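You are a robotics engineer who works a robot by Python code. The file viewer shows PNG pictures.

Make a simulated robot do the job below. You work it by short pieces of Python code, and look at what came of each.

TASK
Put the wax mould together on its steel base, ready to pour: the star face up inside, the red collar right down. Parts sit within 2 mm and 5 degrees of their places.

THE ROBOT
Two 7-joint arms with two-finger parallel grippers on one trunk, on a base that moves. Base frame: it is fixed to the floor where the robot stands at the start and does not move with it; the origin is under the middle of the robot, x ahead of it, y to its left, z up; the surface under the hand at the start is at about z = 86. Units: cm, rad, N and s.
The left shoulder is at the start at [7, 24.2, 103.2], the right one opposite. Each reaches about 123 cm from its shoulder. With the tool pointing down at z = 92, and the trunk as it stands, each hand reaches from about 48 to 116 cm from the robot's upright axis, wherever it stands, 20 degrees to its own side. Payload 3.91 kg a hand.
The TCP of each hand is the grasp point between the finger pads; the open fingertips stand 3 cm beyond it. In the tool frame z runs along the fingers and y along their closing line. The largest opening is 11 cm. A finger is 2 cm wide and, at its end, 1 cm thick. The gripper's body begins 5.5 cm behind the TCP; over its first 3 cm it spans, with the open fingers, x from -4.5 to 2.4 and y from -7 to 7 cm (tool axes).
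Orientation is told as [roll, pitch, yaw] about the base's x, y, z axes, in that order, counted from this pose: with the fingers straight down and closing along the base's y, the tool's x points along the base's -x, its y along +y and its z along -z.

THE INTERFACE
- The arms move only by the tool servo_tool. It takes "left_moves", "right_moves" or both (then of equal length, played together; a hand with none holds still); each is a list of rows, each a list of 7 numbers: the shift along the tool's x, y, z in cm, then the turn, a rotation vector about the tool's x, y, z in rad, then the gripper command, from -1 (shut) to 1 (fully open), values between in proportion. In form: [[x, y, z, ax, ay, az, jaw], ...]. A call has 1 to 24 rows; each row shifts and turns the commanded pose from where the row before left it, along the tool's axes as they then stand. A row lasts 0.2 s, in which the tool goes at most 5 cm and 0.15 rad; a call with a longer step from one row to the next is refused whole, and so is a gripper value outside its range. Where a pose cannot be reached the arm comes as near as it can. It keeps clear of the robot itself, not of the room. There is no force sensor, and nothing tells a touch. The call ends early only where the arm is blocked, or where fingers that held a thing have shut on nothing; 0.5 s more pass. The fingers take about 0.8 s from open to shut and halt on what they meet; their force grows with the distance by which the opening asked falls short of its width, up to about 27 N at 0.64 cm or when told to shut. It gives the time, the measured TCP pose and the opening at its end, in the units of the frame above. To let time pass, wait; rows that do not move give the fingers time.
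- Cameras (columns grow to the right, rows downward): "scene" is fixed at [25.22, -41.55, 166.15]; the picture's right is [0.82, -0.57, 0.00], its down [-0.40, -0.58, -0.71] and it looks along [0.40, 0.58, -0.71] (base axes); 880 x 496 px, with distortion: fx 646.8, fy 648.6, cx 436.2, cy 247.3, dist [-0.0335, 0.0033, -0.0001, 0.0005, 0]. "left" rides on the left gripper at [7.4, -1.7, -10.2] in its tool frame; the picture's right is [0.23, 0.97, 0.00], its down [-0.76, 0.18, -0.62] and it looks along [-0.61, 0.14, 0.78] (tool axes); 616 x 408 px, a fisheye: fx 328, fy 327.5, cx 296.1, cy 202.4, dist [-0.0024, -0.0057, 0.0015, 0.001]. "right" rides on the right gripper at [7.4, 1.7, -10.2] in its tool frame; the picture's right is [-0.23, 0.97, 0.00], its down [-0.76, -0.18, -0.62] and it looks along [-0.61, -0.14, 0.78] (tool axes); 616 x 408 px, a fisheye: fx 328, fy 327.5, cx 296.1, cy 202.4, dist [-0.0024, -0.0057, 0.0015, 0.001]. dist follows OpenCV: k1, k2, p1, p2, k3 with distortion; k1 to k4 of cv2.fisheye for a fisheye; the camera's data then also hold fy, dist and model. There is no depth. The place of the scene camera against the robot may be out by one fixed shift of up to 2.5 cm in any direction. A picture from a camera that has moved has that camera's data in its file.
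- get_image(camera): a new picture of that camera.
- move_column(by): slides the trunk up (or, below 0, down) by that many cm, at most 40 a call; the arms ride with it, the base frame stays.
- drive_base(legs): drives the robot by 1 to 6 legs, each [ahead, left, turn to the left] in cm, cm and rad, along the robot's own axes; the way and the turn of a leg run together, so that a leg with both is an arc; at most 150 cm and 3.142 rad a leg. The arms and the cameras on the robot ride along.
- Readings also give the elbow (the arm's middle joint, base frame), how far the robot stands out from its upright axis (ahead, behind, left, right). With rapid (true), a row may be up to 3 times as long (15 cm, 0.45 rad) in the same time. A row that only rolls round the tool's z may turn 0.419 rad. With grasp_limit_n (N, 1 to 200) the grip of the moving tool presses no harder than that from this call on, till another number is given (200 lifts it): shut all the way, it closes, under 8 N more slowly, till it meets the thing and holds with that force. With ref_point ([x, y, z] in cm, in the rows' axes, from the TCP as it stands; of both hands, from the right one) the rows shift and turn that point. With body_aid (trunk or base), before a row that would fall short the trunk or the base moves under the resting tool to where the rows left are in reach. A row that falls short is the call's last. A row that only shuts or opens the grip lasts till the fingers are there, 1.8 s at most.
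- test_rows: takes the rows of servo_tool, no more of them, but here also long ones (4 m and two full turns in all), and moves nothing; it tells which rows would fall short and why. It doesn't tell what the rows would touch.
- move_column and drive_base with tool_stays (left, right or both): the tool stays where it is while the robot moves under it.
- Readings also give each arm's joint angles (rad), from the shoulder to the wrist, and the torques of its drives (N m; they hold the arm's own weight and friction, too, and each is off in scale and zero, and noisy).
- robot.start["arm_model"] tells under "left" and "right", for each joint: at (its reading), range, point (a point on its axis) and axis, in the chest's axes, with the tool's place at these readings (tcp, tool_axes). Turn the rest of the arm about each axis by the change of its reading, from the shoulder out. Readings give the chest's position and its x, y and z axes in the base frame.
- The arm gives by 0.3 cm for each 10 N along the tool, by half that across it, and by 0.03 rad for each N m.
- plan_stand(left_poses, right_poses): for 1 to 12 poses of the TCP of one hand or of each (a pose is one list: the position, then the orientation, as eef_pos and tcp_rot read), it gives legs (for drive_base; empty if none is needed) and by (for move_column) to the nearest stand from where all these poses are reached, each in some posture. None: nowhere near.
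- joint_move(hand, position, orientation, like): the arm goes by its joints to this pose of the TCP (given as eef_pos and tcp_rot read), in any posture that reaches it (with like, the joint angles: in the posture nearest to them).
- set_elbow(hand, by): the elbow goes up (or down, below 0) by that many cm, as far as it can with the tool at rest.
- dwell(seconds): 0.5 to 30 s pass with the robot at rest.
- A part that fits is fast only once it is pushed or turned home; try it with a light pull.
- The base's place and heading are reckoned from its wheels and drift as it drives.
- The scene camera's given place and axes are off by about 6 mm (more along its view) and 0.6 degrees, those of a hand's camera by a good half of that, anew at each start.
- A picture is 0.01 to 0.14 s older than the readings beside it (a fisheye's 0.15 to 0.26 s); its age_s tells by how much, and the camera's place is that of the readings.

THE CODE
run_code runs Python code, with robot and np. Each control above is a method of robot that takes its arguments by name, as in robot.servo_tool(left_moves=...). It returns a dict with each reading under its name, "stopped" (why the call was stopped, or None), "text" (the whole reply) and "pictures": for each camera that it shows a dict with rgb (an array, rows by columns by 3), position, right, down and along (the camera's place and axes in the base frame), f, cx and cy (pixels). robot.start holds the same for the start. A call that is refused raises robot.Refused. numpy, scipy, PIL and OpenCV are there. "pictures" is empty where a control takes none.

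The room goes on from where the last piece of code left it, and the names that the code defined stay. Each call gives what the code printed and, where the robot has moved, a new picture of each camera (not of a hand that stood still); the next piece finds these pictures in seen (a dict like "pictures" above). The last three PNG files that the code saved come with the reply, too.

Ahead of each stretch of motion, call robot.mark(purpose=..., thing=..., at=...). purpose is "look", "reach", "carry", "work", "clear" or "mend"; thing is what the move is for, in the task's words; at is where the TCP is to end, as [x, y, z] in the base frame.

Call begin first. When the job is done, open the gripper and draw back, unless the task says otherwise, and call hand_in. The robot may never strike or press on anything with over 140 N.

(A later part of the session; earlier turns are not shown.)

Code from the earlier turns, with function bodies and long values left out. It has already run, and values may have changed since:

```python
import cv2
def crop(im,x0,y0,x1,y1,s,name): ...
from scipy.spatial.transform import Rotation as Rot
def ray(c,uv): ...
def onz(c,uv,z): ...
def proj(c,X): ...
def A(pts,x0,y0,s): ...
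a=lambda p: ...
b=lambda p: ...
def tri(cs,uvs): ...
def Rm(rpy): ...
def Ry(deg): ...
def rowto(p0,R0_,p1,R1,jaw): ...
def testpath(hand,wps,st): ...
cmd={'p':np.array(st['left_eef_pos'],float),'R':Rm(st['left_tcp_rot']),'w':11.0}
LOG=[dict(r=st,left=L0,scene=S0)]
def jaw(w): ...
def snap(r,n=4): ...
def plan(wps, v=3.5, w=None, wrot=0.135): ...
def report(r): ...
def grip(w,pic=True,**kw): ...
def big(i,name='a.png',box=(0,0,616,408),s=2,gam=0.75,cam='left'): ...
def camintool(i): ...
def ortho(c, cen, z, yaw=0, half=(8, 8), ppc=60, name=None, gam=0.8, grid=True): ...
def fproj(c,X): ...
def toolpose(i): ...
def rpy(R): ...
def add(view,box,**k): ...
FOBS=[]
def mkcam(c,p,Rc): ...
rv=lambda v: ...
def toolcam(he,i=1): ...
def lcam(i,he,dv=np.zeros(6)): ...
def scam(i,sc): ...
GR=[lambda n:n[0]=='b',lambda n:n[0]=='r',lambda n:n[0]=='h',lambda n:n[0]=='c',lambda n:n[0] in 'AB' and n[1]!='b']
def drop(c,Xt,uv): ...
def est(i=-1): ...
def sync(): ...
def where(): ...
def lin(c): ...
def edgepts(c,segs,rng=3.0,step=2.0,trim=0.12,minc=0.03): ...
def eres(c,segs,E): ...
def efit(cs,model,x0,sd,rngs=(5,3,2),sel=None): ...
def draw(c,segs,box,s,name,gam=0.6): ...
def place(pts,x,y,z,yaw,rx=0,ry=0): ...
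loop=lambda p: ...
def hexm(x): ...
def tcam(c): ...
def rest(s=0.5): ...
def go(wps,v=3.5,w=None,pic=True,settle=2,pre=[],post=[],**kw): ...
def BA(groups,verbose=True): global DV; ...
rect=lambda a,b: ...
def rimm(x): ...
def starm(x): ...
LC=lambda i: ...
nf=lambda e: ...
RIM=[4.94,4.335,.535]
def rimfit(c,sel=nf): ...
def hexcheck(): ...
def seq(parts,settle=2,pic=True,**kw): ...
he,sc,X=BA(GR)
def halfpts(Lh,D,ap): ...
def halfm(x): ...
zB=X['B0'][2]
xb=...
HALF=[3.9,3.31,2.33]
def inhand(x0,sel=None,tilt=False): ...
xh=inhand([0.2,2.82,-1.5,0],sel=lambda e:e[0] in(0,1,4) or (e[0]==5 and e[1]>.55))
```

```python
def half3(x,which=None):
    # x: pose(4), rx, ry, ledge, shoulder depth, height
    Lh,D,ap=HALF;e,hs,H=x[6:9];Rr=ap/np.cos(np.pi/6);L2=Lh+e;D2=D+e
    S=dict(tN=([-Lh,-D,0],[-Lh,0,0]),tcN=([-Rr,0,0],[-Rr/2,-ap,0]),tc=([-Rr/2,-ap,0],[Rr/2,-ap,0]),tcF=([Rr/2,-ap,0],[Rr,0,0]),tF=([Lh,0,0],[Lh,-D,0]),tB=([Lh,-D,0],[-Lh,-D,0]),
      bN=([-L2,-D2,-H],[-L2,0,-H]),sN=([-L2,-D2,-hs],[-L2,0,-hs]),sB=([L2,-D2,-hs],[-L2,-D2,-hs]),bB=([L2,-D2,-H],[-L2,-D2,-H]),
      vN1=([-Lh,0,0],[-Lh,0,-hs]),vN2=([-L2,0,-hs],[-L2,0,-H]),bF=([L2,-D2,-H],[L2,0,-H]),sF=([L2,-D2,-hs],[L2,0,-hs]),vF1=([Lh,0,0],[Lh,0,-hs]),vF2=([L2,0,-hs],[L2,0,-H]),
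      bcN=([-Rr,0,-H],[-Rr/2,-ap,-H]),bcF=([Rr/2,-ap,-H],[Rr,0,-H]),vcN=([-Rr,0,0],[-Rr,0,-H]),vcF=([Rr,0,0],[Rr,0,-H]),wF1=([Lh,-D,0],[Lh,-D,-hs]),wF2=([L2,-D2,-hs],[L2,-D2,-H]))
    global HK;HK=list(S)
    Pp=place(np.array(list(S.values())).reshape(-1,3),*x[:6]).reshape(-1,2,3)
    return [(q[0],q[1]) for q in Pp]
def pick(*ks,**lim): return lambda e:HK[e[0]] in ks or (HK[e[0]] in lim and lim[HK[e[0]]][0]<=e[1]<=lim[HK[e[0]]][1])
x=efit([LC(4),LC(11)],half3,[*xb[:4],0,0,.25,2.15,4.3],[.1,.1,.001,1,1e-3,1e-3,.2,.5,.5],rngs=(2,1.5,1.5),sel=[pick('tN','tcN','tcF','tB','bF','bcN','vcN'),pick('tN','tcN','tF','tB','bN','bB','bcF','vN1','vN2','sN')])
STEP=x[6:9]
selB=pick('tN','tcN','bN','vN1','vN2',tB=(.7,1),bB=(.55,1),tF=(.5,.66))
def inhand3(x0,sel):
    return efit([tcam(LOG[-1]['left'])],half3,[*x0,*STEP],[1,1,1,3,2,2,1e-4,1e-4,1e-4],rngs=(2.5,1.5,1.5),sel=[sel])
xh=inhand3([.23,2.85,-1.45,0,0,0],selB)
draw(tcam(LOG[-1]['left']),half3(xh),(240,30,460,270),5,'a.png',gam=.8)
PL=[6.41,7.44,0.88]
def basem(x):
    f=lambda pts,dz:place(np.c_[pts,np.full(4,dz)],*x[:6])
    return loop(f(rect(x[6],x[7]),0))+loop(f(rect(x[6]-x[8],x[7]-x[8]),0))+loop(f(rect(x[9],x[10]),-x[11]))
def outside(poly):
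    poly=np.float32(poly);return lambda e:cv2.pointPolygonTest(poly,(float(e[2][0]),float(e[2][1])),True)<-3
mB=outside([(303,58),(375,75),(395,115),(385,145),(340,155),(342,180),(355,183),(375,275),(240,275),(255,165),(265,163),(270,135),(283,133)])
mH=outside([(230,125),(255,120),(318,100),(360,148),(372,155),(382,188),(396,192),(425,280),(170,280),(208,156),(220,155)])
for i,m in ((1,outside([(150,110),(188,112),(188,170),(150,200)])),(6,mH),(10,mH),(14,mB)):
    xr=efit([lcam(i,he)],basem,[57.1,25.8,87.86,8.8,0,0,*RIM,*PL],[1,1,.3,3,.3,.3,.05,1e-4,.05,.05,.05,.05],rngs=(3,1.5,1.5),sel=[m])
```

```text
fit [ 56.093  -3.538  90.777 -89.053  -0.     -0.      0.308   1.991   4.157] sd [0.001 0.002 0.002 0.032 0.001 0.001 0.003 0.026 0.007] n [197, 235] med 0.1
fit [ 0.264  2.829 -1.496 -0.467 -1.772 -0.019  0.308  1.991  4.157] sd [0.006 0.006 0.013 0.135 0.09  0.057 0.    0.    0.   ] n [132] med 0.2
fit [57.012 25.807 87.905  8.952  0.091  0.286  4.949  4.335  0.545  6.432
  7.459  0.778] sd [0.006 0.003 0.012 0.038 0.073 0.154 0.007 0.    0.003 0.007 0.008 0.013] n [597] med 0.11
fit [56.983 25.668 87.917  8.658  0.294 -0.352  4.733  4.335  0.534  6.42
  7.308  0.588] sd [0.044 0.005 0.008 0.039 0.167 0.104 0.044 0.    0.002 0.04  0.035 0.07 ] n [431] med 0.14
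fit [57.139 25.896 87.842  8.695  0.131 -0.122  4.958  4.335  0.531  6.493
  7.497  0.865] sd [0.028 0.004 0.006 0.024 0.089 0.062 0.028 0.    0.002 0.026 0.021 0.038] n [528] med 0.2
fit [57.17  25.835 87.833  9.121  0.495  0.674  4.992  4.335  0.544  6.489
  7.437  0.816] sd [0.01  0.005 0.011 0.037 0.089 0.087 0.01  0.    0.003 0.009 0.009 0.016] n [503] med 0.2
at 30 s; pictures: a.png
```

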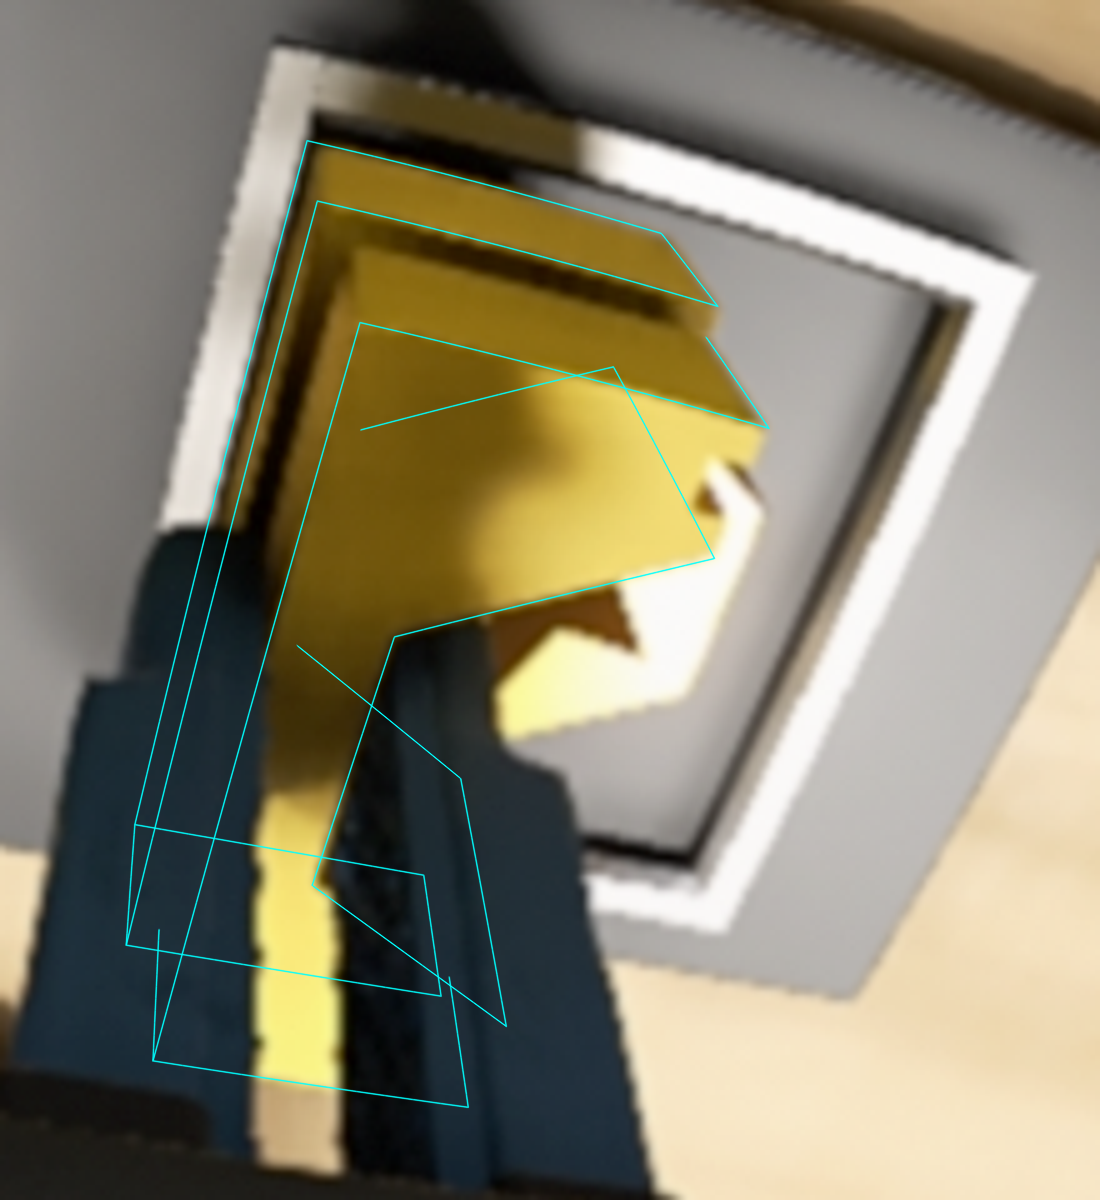

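```python
RIM=[4.95,4.335,.538];PL=[6.44,7.46,.8];STEP=[.3,2.0,4.18]
def inhand3(i,x0,sel,tilt=.3):
    return efit([tcam(LOG[i]['left'])],half3,[*x0,*STEP],[1,1,1,.3,tilt,tilt,1e-4,1e-4,1e-4],rngs=(1.8,1.2,1.2),sel=[sel])
inhand3(12,[.21,2.78,-1.5,0,0,0],pick('tN','tcN','bN','vN1','vN2','tB','bB','tF','sN'))
inhand3(13,[.23,2.85,-1.45,0,0,0],selB)
selB=pick('tN','tcN','bN','vN1','vN2',tB=(.7,1),tF=(.5,.66))
xh=inhand3(14,[.23,2.85,-1.45,0,0,0],selB)
def basefit(i,m):
    return efit([lcam(i,he)],basem,[57.12,25.84,87.86,8.8,0,0,*RIM,*PL],[1,1,.3,3,.03,.03]+[1e-4]*6,rngs=(3,1.5,1.0),sel=[m])
def rel(i,xh,m,H=4.18):
    xr=basefit(i,m);c=lcam(i,he);t=tcam(c)
    M=lambda c:np.stack([c['right'],c['down'],c['along']],1)
    Rw=M(c)@M(t).T;Rh=Rw@Rot.from_euler('xyz',[xh[4],xh[5],xh[3]],degrees=True).as_matrix()
    top=c['position']+Rw@(xh[:3]-t['position']);bot=top-H*Rh[:,2]
    Rb=Rot.from_euler('xyz',[xr[4],xr[5],xr[3]],degrees=True).as_matrix()
    print('REL top',Rb.T@(top-xr[:3]),'bottom',Rb.T@(bot-xr[:3]),'rpy',Rot.from_matrix(Rb.T@Rh).as_euler('xyz',degrees=True))
    e=Rot.from_matrix(Rh).as_euler('xyz',degrees=True)
    return xr,[*top,e[2],e[0],e[1]]
xr,xw=rel(14,xh,mB)
draw(scam(14,sc),half3([*xw,*STEP])+basem(xr),(320,225,410,305),12,'b.png')
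draw(lcam(14,he),basem(xr)+hexm([*xr[:2],xr[2]+.17,xr[3],2.675]),(200,0,500,240),4,'a.png',gam=.8)
```

```text
fit [ 0.243  2.785 -1.56  -0.121 -0.351 -0.475  0.3    2.     4.18 ] sd [0.003 0.002 0.007 0.047 0.044 0.044 0.    0.    0.   ] n [262] med 0.1
fit [ 0.264  2.853 -1.473 -0.13  -0.054 -0.172  0.3    2.     4.18 ] sd [0.006 0.006 0.014 0.108 0.076 0.054 0.    0.    0.   ] n [140] med 0.1
fit [ 0.27   2.833 -1.493 -0.436 -1.037 -0.034  0.3    2.     4.18 ] sd [0.007 0.008 0.016 0.157 0.235 0.058 0.    0.    0.   ] n [108] med 0.2
fit [57.121 25.809 87.907  8.715 -0.146  0.102  4.95   4.335  0.538  6.44
  7.46   0.8  ] sd [0.002 0.002 0.006 0.029 0.055 0.05  0.    0.    0.    0.    0.    0.   ] n [488] med 0.16
REL top [-0.028 -0.159  5.092] bottom [-0.023 -0.21   0.912] rpy [-0.709 -0.073 -0.515]
at 30 s; pictures: b.png, a.png
```

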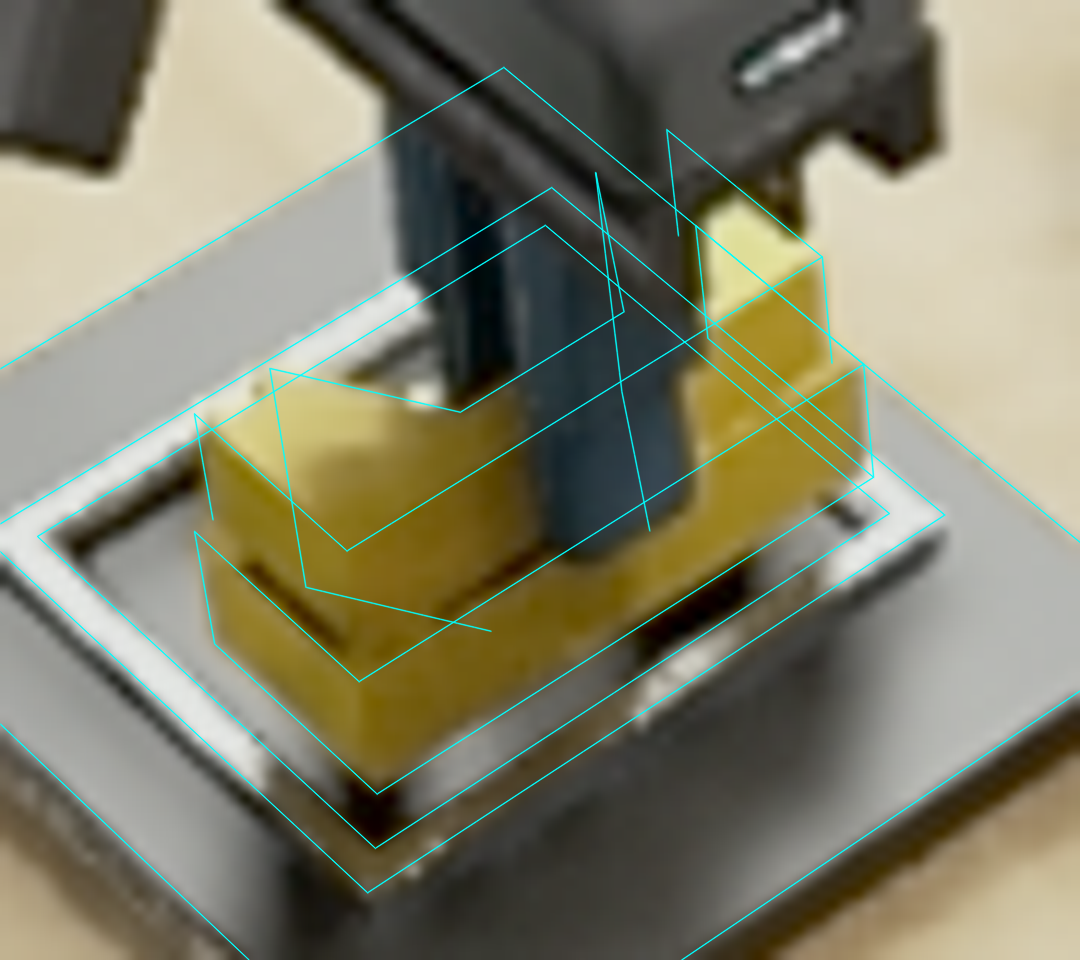

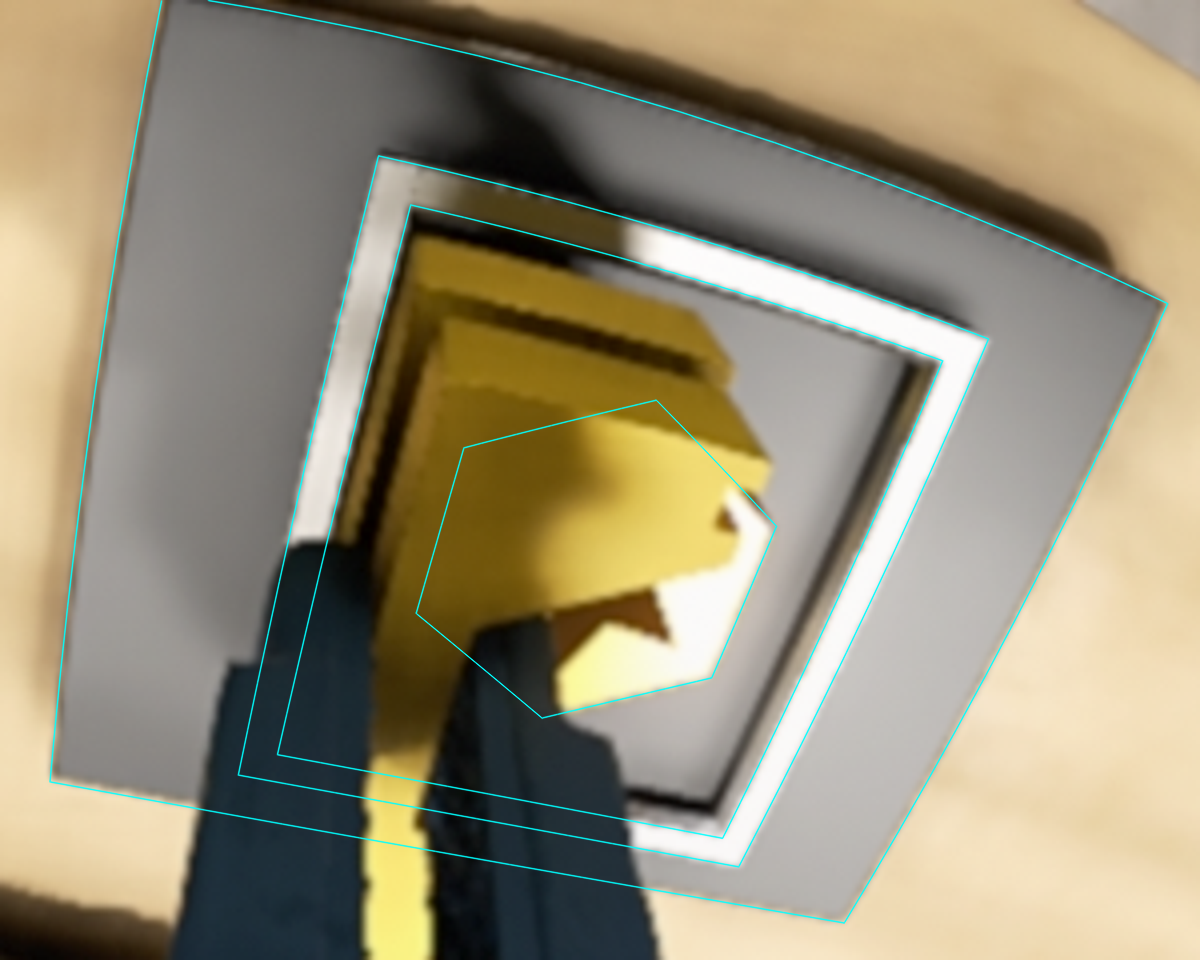

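```python
xhB=np.array([.266,2.846,-1.48,-.2,-.35,-.1])
Rb=Rot.from_euler('z',8.75,degrees=True).as_matrix()
def nudge(d,dyaw=0,v=.4,**kw):
    return go([(cmd['p']+Rb@np.array(d,float),Rot.from_euler('z',dyaw,degrees=True).as_matrix()@cmd['R'])],v=v,**kw)
nudge([.02,.07,-.6],.2)
rel(-1,xhB,mB);
```

```text
t 30.5 stopped None pos [57.33, 22.99, 94.04] cmd [57.369 23.022 93.7  ] rot deg [0.172 0.    8.652] w 0.9
 q [1.707, 1.035, -1.491, 2.278, 1.745, -1.676, 1.407] tau [27.09, -4.47, 21.49, -1.8, -0.12, -0.06, 0.12] chest [0.88, -0.01, 103.02] [0.14, 0.06, -0.001]
LOG 15
est [57.39  23.026 93.976] [0.11  0.    8.695]
fit [57.137 25.832 87.944  8.731 -0.282  0.044  4.95   4.335  0.538  6.44
  7.46   0.8  ] sd [0.002 0.002 0.005 0.026 0.047 0.041 0.    0.    0.    0.    0.    0.   ] n [538] med 0.16
REL top [0.086 0.013 4.554] bottom [0.096 0.012 0.374] rpy [-0.02  -0.142 -0.194]
at 31 s; pictures: scene, left
```

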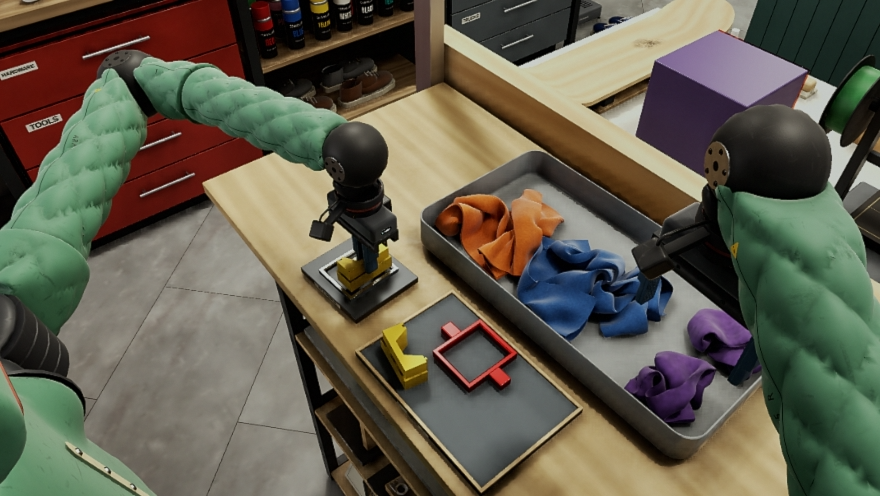

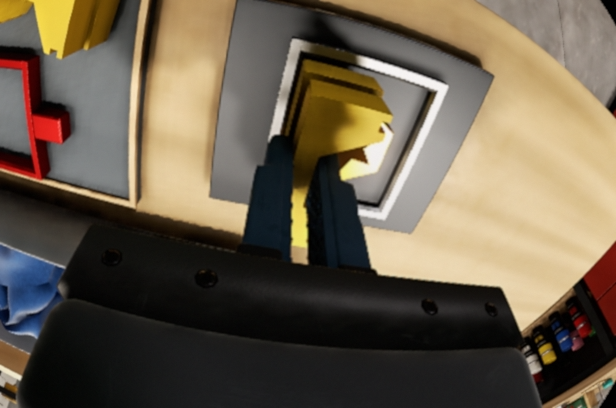

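```python
p0=cmd['p'].copy()
go([(p0+Rb@[-.08,-.13,-.1],cmd['R'],.2),(p0+Rb@[-.08,-.13,-.5],cmd['R'],.4)])
rel(-1,xhB,mB);
inhand3(-1,xhB,selB);
```

```text
t 31.4 stopped None pos [57.19, 22.89, 93.46] cmd [57.31  22.882 93.2  ] rot deg [0.229 0.    8.652] w 0.9
 q [1.7, 1.033, -1.492, 2.281, 1.737, -1.67, 1.41] tau [26.3, -3.82, 20.75, -1.25, 0.12, -0.02, 0.15] chest [0.88, 0.0, 103.02] [0.14, 0.06, -0.001]
LOG 16
est [57.251 22.875 93.403] [ 0.196 -0.007  8.679]
fit [57.061 25.899 87.866  8.856 -0.158  0.08   4.95   4.335  0.538  6.44
  7.46   0.8  ] sd [0.002 0.002 0.006 0.03  0.054 0.044 0.    0.    0.    0.    0.    0.   ] n [475] med 0.18
REL top [-0.011 -0.179  4.065] bottom [ 0.003 -0.181 -0.115] rpy [-0.029 -0.192 -0.351]
fit [ 0.262  2.835 -1.484 -0.301 -1.221  0.056  0.3    2.     4.18 ] sd [0.006 0.007 0.013 0.137 0.222 0.054 0.    0.    0.   ] n [109] med 0.1
at 31 s; pictures: scene, left
```

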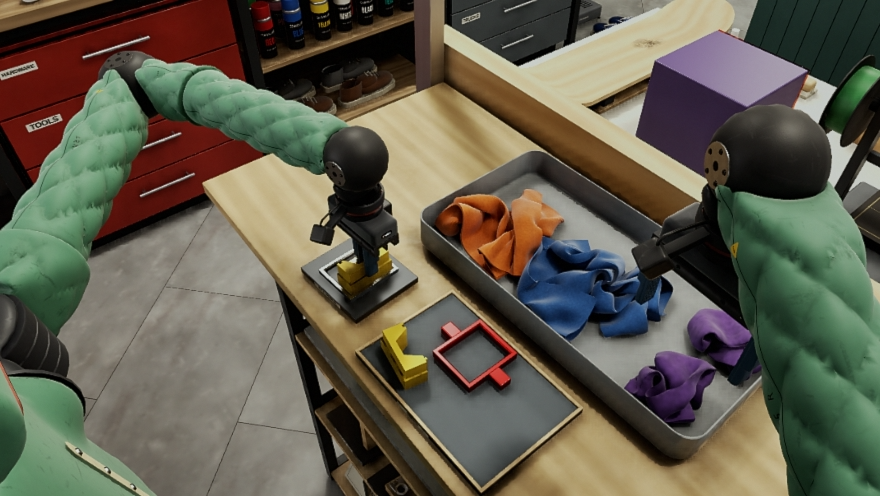

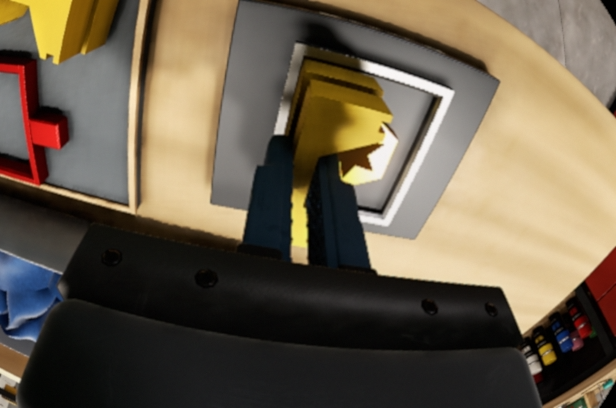

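```python
p0=cmd['p'].copy()
go([(p0+Rb@[0,.13,-.15],cmd['R'],.2),(p0+Rb@[0,.13,-.92],cmd['R'],.4)])
xh=inhand3(-1,xhB,selB);rel(-1,xhB,mB);
big(len(LOG)-1,'a.png',(200,10,520,280),4,gam=.7)
```

```text
t 32.7 stopped None pos [57.23, 22.85, 92.64] cmd [57.29 23.01 92.28] rot deg [ 0.286 -0.057  8.938] w 0.9
 q [1.689, 1.035, -1.497, 2.283, 1.723, -1.667, 1.412] tau [24.88, -4.95, 19.37, 0.59, 0.32, 0.64, 0.15] chest [0.86, 0.01, 103.02] [0.14, 0.06, -0.001]
LOG 17
est [57.262 22.891 92.687] [0.314 0.035 8.888]
fit [ 0.265  2.843 -1.509 -0.262 -1.668  0.33   0.3    2.     4.18 ] sd [0.007 0.008 0.014 0.153 0.282 0.089 0.    0.    0.   ] n [95] med 0.12
fit [57.081 25.799 87.904  8.894 -0.251  0.269  4.95   4.335  0.538  6.44
  7.46   0.8  ] sd [0.002 0.002 0.005 0.028 0.049 0.045 0.    0.    0.    0.    0.    0.   ] n [514] med 0.16
REL top [-0.021 -0.061  3.319] bottom [-0.003 -0.043 -0.861] rpy [ 0.243 -0.239 -0.258]
at 33 s; pictures: scene, left, a.png
```

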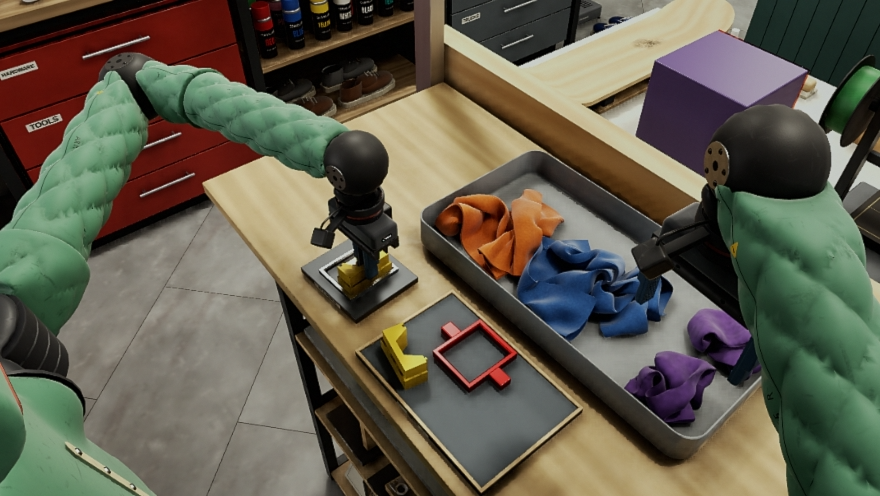

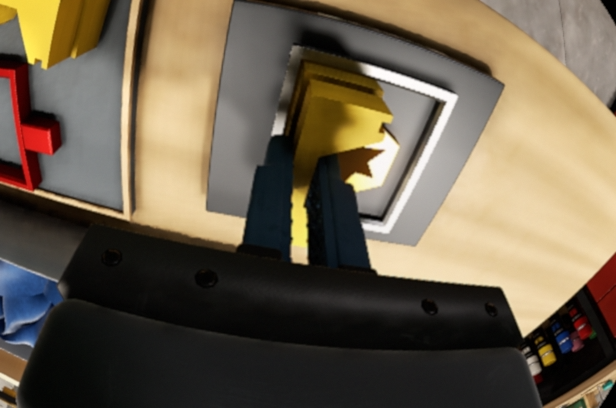

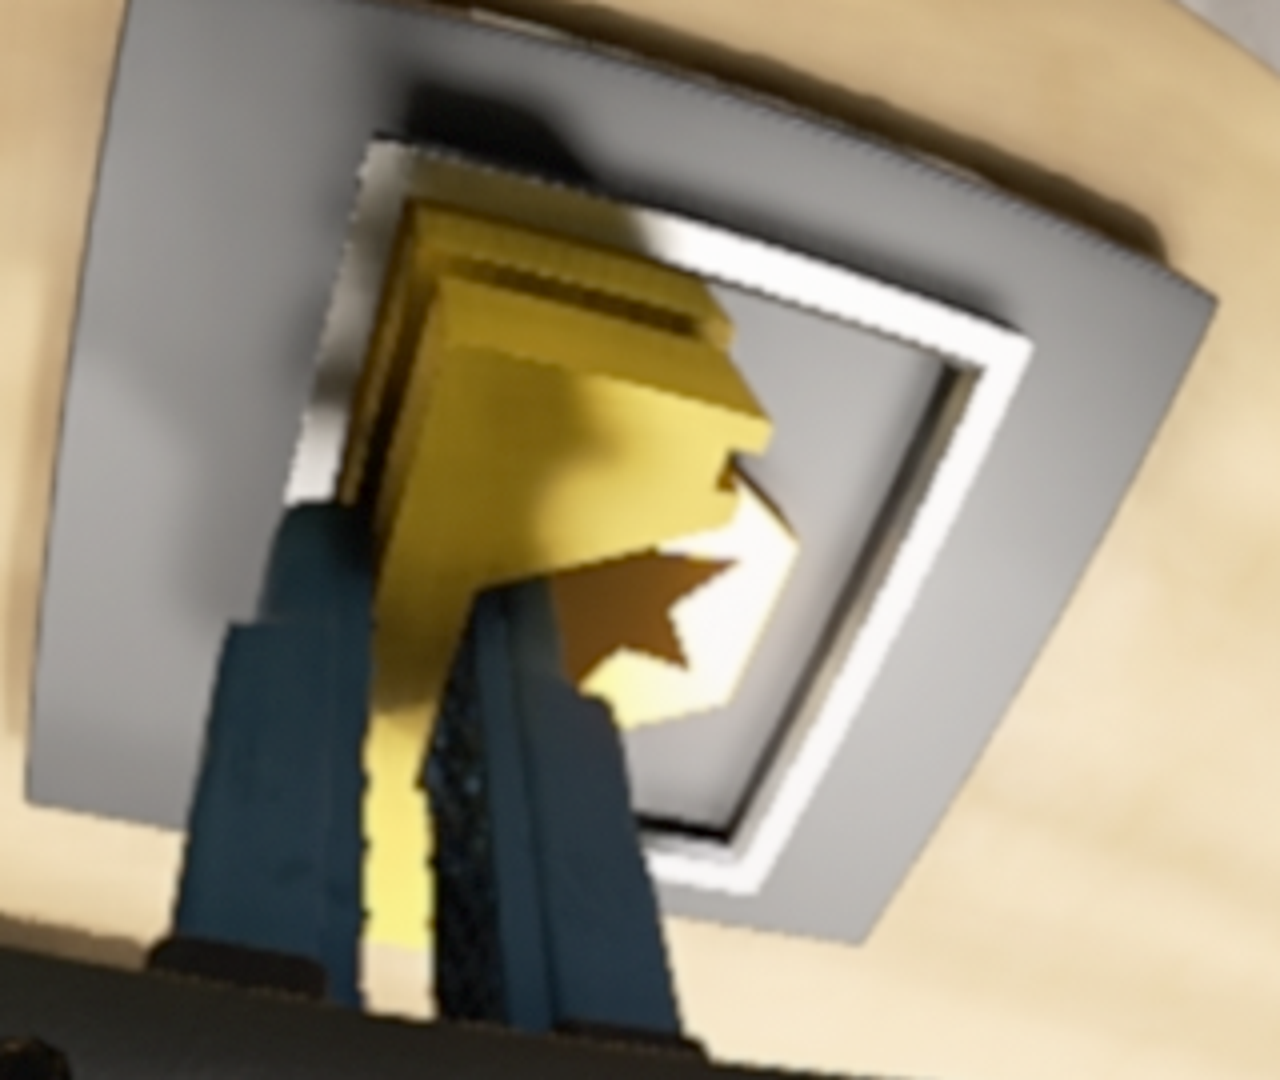

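```python
robot.mark(purpose='clear',thing='first mould half',at=[57.3,23,96])
grip(3.2)
iB=len(LOG)-1
robot.mark(purpose='reach',thing='second mould half',at=[53.0,6.8,92.25])
r=go([([57.3,23.1,95.6],Ry(9),1.8),([56.7,21,96.6],Ry(19),3),([53.2,7.8,96.2],Ry(78)),([53.0,6.8,95.0],Ry(83.3),2)])
big(iB,'a.png',(200,10,520,280),4,gam=.7)
big(len(LOG)-1,'b.png',gam=.8)
```

```text
t 33.3 stopped None pos [57.21, 22.75, 92.48] cmd [57.29 23.01 92.28] rot deg [ 0.057 -0.401  8.766] w 3.21
 q [1.688, 1.037, -1.497, 2.288, 1.717, -1.66, 1.414] tau [27.06, -2.35, 21.67, -0.71, -0.11, -0.02, -0.03] chest [0.89, -0.03, 103.01] [0.14, 0.06, -0.001]
LOG 18
t 37.2 stopped None pos [52.9, 6.79, 95.46] cmd [53.   6.8 95. ] rot deg [-0.344 -0.172 83.308] w 3.21
 q [1.92, 0.709, -1.669, 2.3, 1.841, -1.497, 3.025] tau [29.67, -4.77, 21.04, -4.05, -0.09, -0.01, 0.12] chest [0.99, -0.1, 103.13] [0.14, 0.06, -0.001]
LOG 19
est [52.946  6.779 95.361] [-0.319 -0.13  83.371]
at 37 s; pictures: scene, left, a.png, b.png
```

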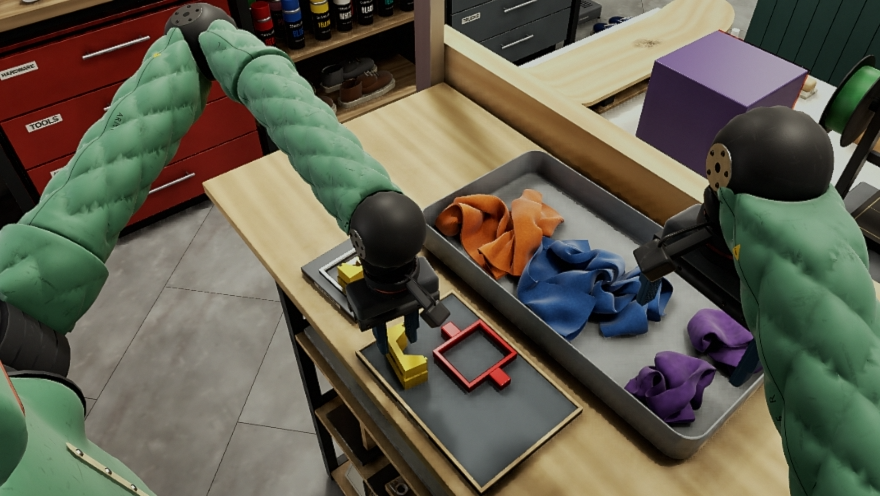

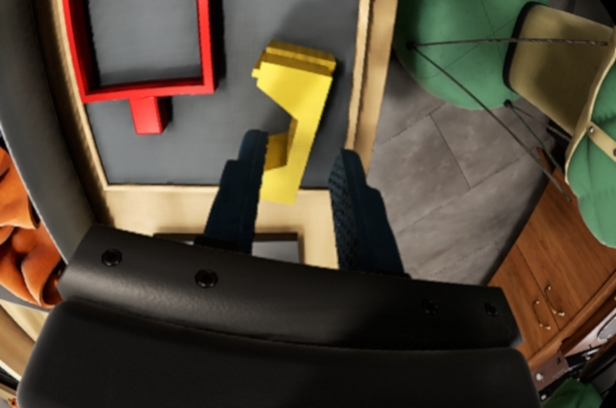

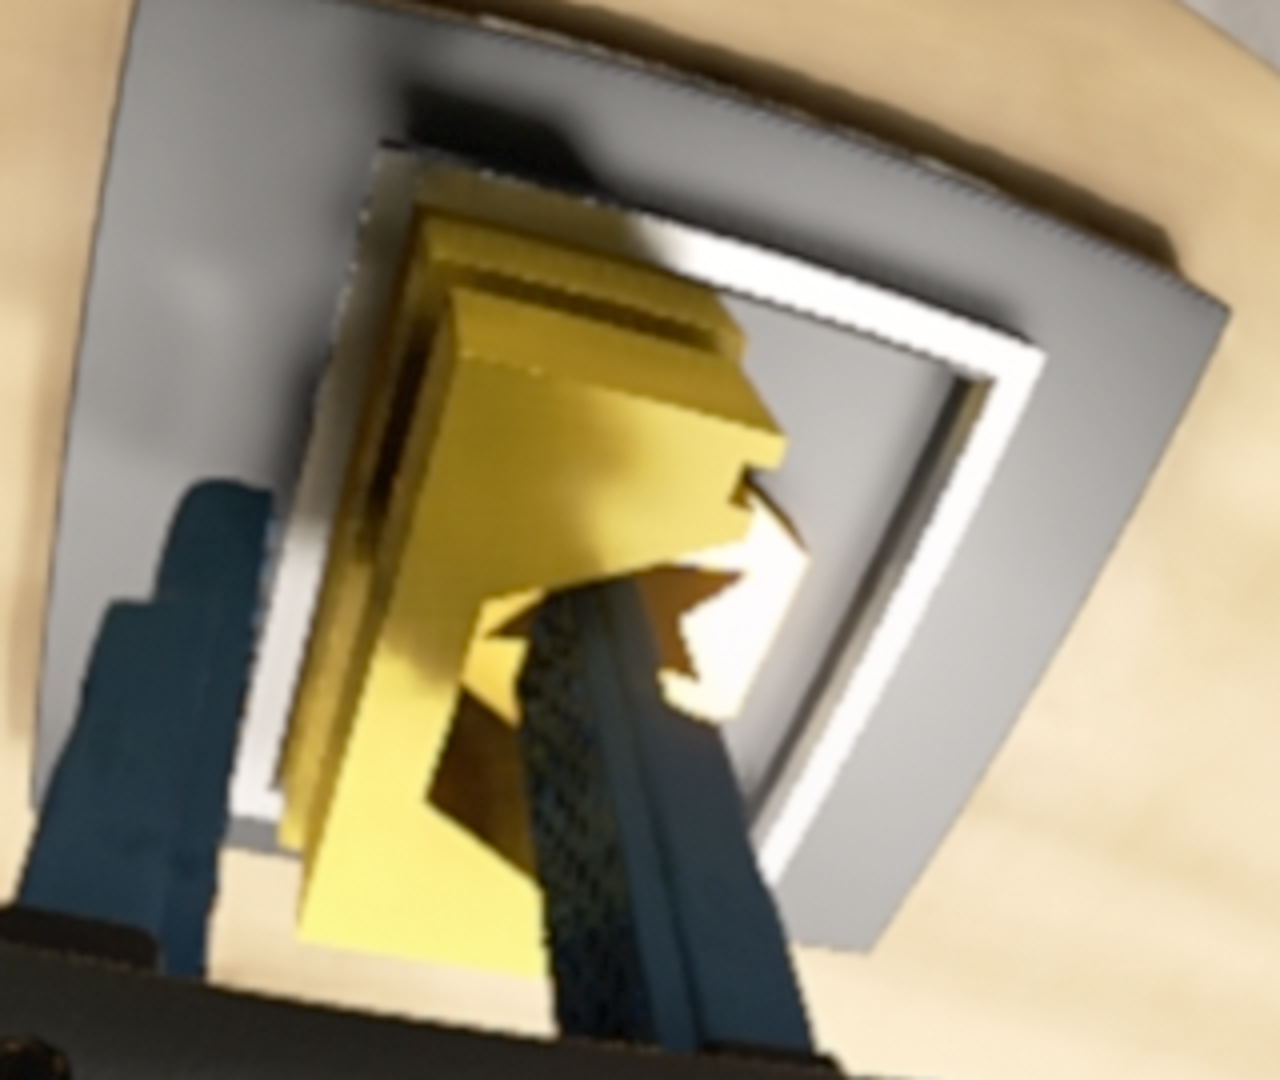

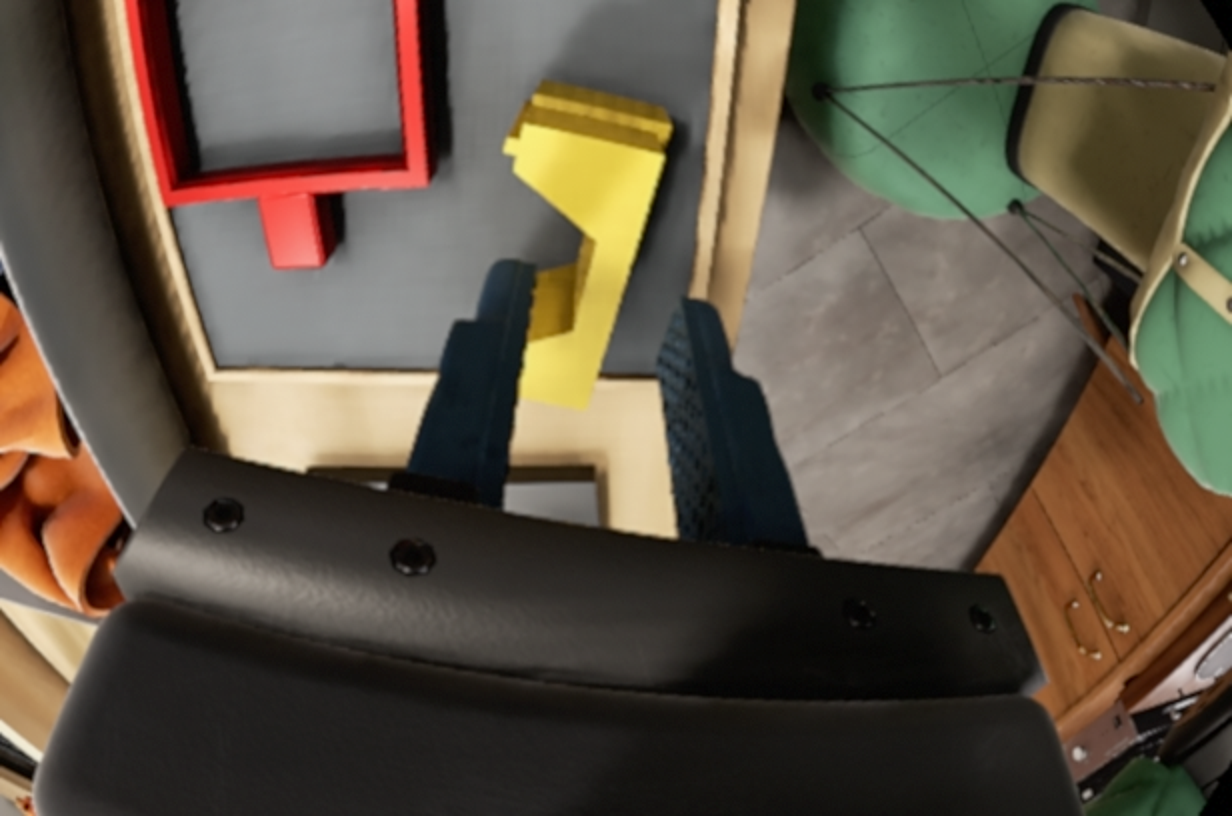

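```python
selA=pick('tF','tcF','tc','tB','bF','vF2',tN=(0,.45),tcN=(.55,1))
c=tcam(LOG[19]['left'])
x=efit([c],half3,[0,-2.82,-4.6,180,0,0,*STEP],[1,1,1,3,.01,.01,1e-4,1e-4,1e-4],rngs=(5,3,1.5),sel=[selA])
draw(c,half3(x),(220,20,400,220),5,'a.png',gam=.9)
efit([lcam(19,he)],half3,[55.8,6.5,90.77,263.3,0,0,*STEP],[1,1,1,3,.01,.01,1e-4,1e-4,1e-4],rngs=(5,3,1.5),sel=[selA])
xB=efit([tcam(LOG[iB]['left'])],half3,[.3,2.95,-1.3,0,0,0,*STEP],[1,1,1,3,.1,.1,1e-4,1e-4,1e-4],rngs=(3,2,1.2),sel=[pick('tN','tcN','vN1','vN2','tB',tF=(.2,1),tcF=(0,.5))])
mB2=outside([(303,58),(380,75),(398,115),(390,145),(362,155),(368,185),(382,188),(410,275),(190,275),(226,160),(238,158),(245,128),(270,130),(283,133)])
rel(iB,xB,mB2);
```

```text
fit [  0.281  -2.661  -4.682 179.657  -0.001  -0.005   0.3     2.      4.18 ] sd [0.005 0.003 0.014 0.068 0.01  0.012 0.    0.    0.   ] n [158] med 0.1
fit [ 55.647   6.761  90.68  263.106  -0.     -0.002   0.3     2.      4.18 ] sd [0.003 0.005 0.013 0.067 0.01  0.01  0.    0.    0.   ] n [158] med 0.1
fit [ 0.355  2.994 -1.377 -0.282 -0.463 -0.049  0.3    2.     4.18 ] sd [0.007 0.003 0.009 0.061 0.246 0.085 0.    0.    0.   ] n [150] med 0.13
fit [57.147 25.701 87.854  8.896 -0.437  0.115  4.95   4.335  0.538  6.44
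  7.46   0.8  ] sd [0.002 0.003 0.005 0.033 0.053 0.066 0.    0.    0.    0.    0.    0.   ] n [468] med 0.17
REL top [ 0.019 -0.025  3.251] bottom [ 0.047 -0.025 -0.929] rpy [-0.002 -0.384 -0.396]
at 37 s; pictures: a.png
```

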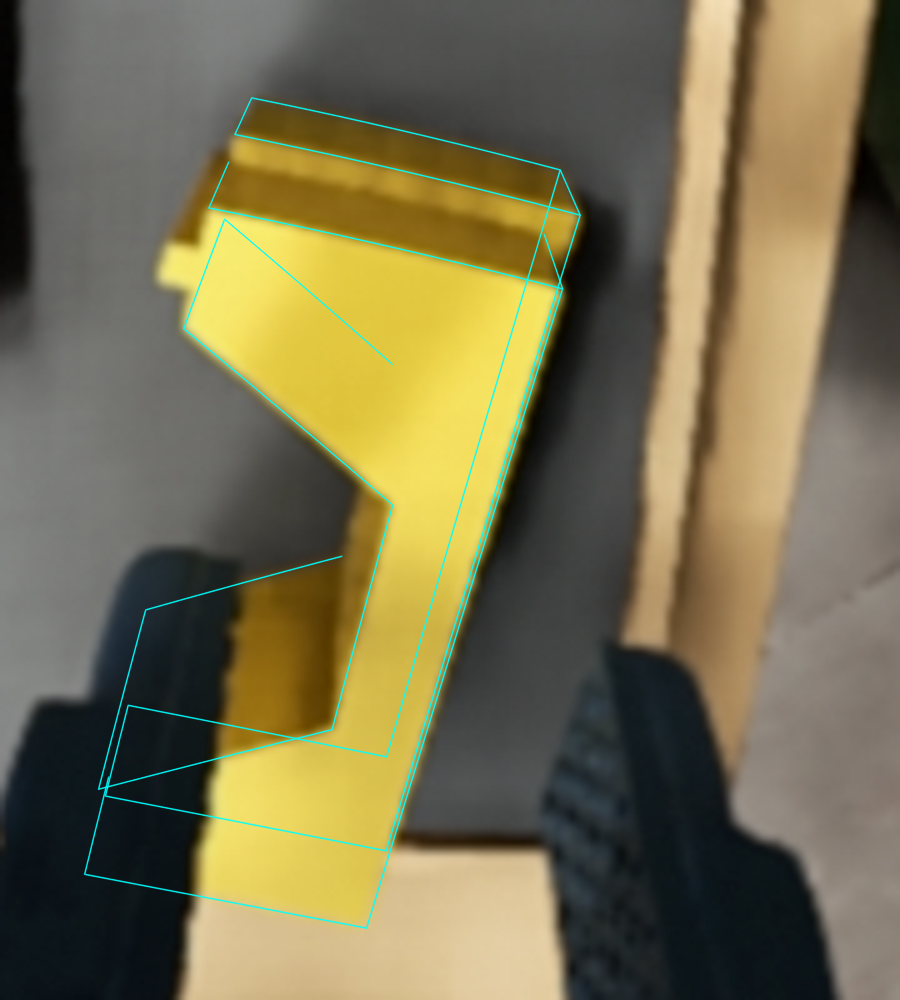

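```python
r=go([([52.92,7.08,91.9],Ry(83.05))],v=1.2)
c=tcam(LOG[-1]['left'])
x=efit([c],half3,[0,-2.82,-1.5,180,0,0,*STEP],[1,1,1,3,.3,.3,1e-4,1e-4,1e-4],rngs=(5,3,1.5),sel=[pick('tF','tcF','tc','tB','bF','vF2',tN=(0,.35),tcN=(.7,1))])
draw(c,half3(x),(210,30,400,260),5,'a.png',gam=.9)
```

```text
t 38.5 stopped None pos [52.96, 7.06, 92.13] cmd [52.92  7.08 91.9 ] rot deg [-0.286 -0.172 83.308] w 3.21
 q [1.876, 0.714, -1.698, 2.314, 1.778, -1.473, 3.033] tau [31.12, -3.93, 21.5, -3.09, 0.01, -0.03, 0.22] chest [0.99, -0.1, 103.14] [0.14, 0.06, -0.001]
LOG 20
est [52.971  7.041 92.048] [-0.282 -0.139 83.399]
fit [ -0.153  -2.665  -1.333 179.713  -0.445  -0.107   0.3     2.      4.18 ] sd [0.004 0.002 0.01  0.055 0.17  0.042 0.    0.    0.   ] n [185] med 0.1
at 39 s; pictures: scene, left, a.png
```

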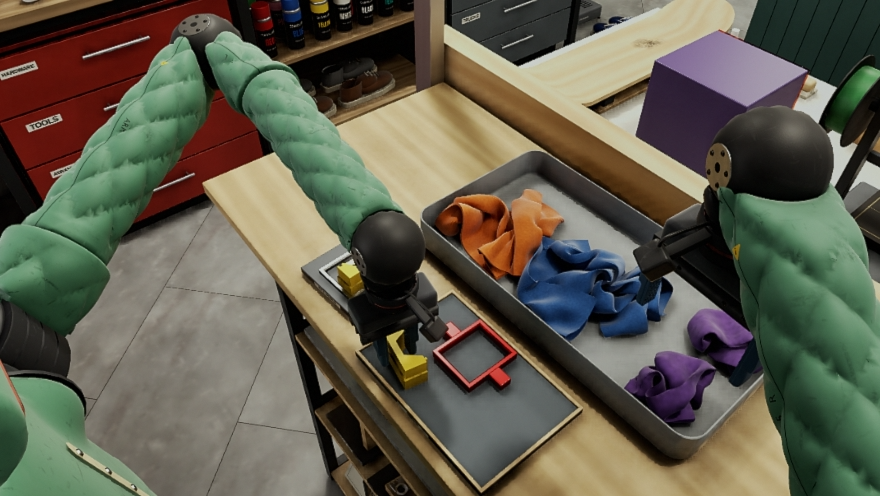

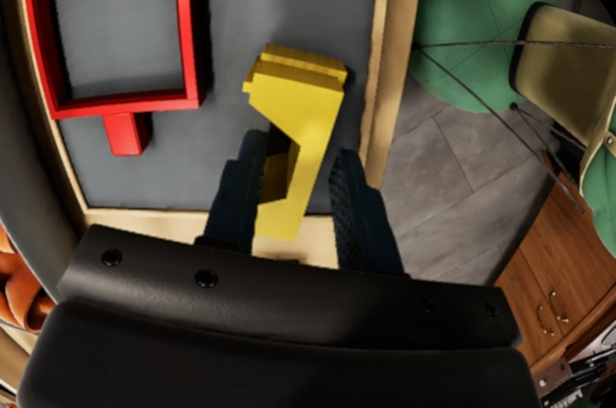

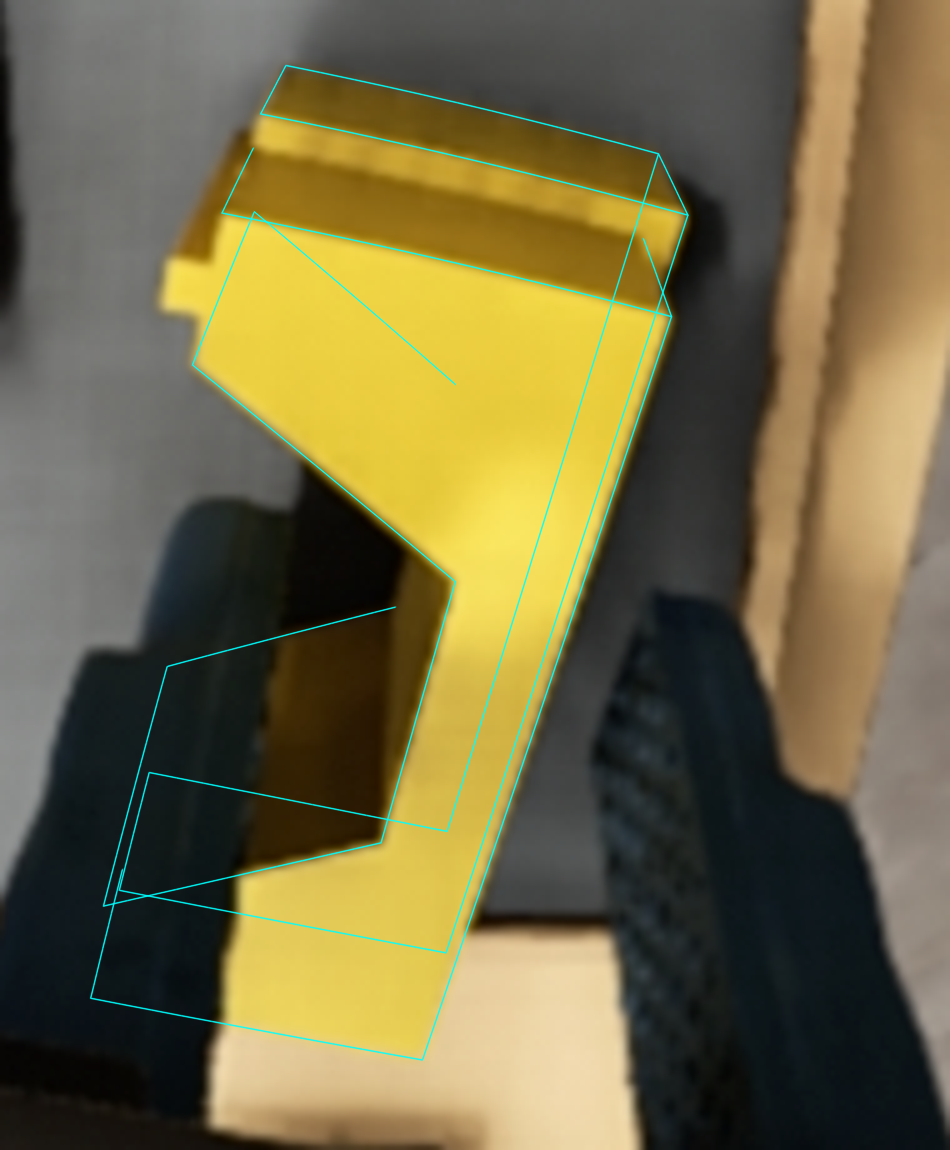

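```python
grip(0)
selA=pick('tF','tcF','bF','vF2','sF',tB=(0,.5),tN=(0.03,.25))
xhA0=inhand3(-1,[-.15,-2.78,-1.33,180,0,0],selA)
robot.mark(purpose='carry',thing='second mould half',at=[56.85,28.6,92.6])
r=go([([53.0,7.3,95],Ry(82),2.3),([53.8,11,98.6],Ry(67),3),([56.4,28.3,98.4],Ry(11)),([56.65,29.8,97.2],Ry(8.85),2),([56.72,29.45,93.75],Ry(8.85),1.3)])
xhA=inhand3(-1,xhA0[:6],selA)
draw(tcam(LOG[-1]['left']),half3(xhA),(100,10,420,280),4,'a.png',gam=.8)
big(len(LOG)-1,'b.png',(290,220,430,330),8,gam=0.6,cam='scene')
```

```text
t 39.3 stopped None pos [52.97, 7.06, 92.16] cmd [52.92  7.08 91.9 ] rot deg [-0.115 -0.172 83.423] w 0.86
 q [1.878, 0.714, -1.698, 2.314, 1.78, -1.475, 3.032] tau [29.15, -3.49, 20.18, -3.44, -0.08, 0.03, 0.22] chest [0.97, -0.09, 103.14] [0.14, 0.06, -0.001]
LOG 21
fit [ -0.152  -2.777  -1.337 179.964  -0.098  -0.103   0.3     2.      4.18 ] sd [0.006 0.004 0.014 0.095 0.162 0.054 0.    0.    0.   ] n [156] med 0.1
t 43.6 stopped None pos [56.66, 29.29, 93.97] cmd [56.72 29.45 93.75] rot deg [ 0.344 -0.115  8.766] w 0.86
 q [1.812, 1.164, -1.602, 2.286, 1.756, -1.653, 1.281] tau [24.09, -7.46, 22.35, -2.28, -0.07, -0.16, 0.21] chest [0.84, 0.11, 103.01] [0.14, 0.06, -0.001]
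LOG 22
est [56.719 29.264 93.965] [ 0.288 -0.148  8.746]
fit [ -0.096  -2.778  -1.482 179.844   0.431  -0.734   0.3     2.      4.18 ] sd [0.008 0.006 0.021 0.119 0.259 0.075 0.    0.    0.   ] n [149] med 0.2
at 44 s; pictures: scene, left, a.png, b.png
```

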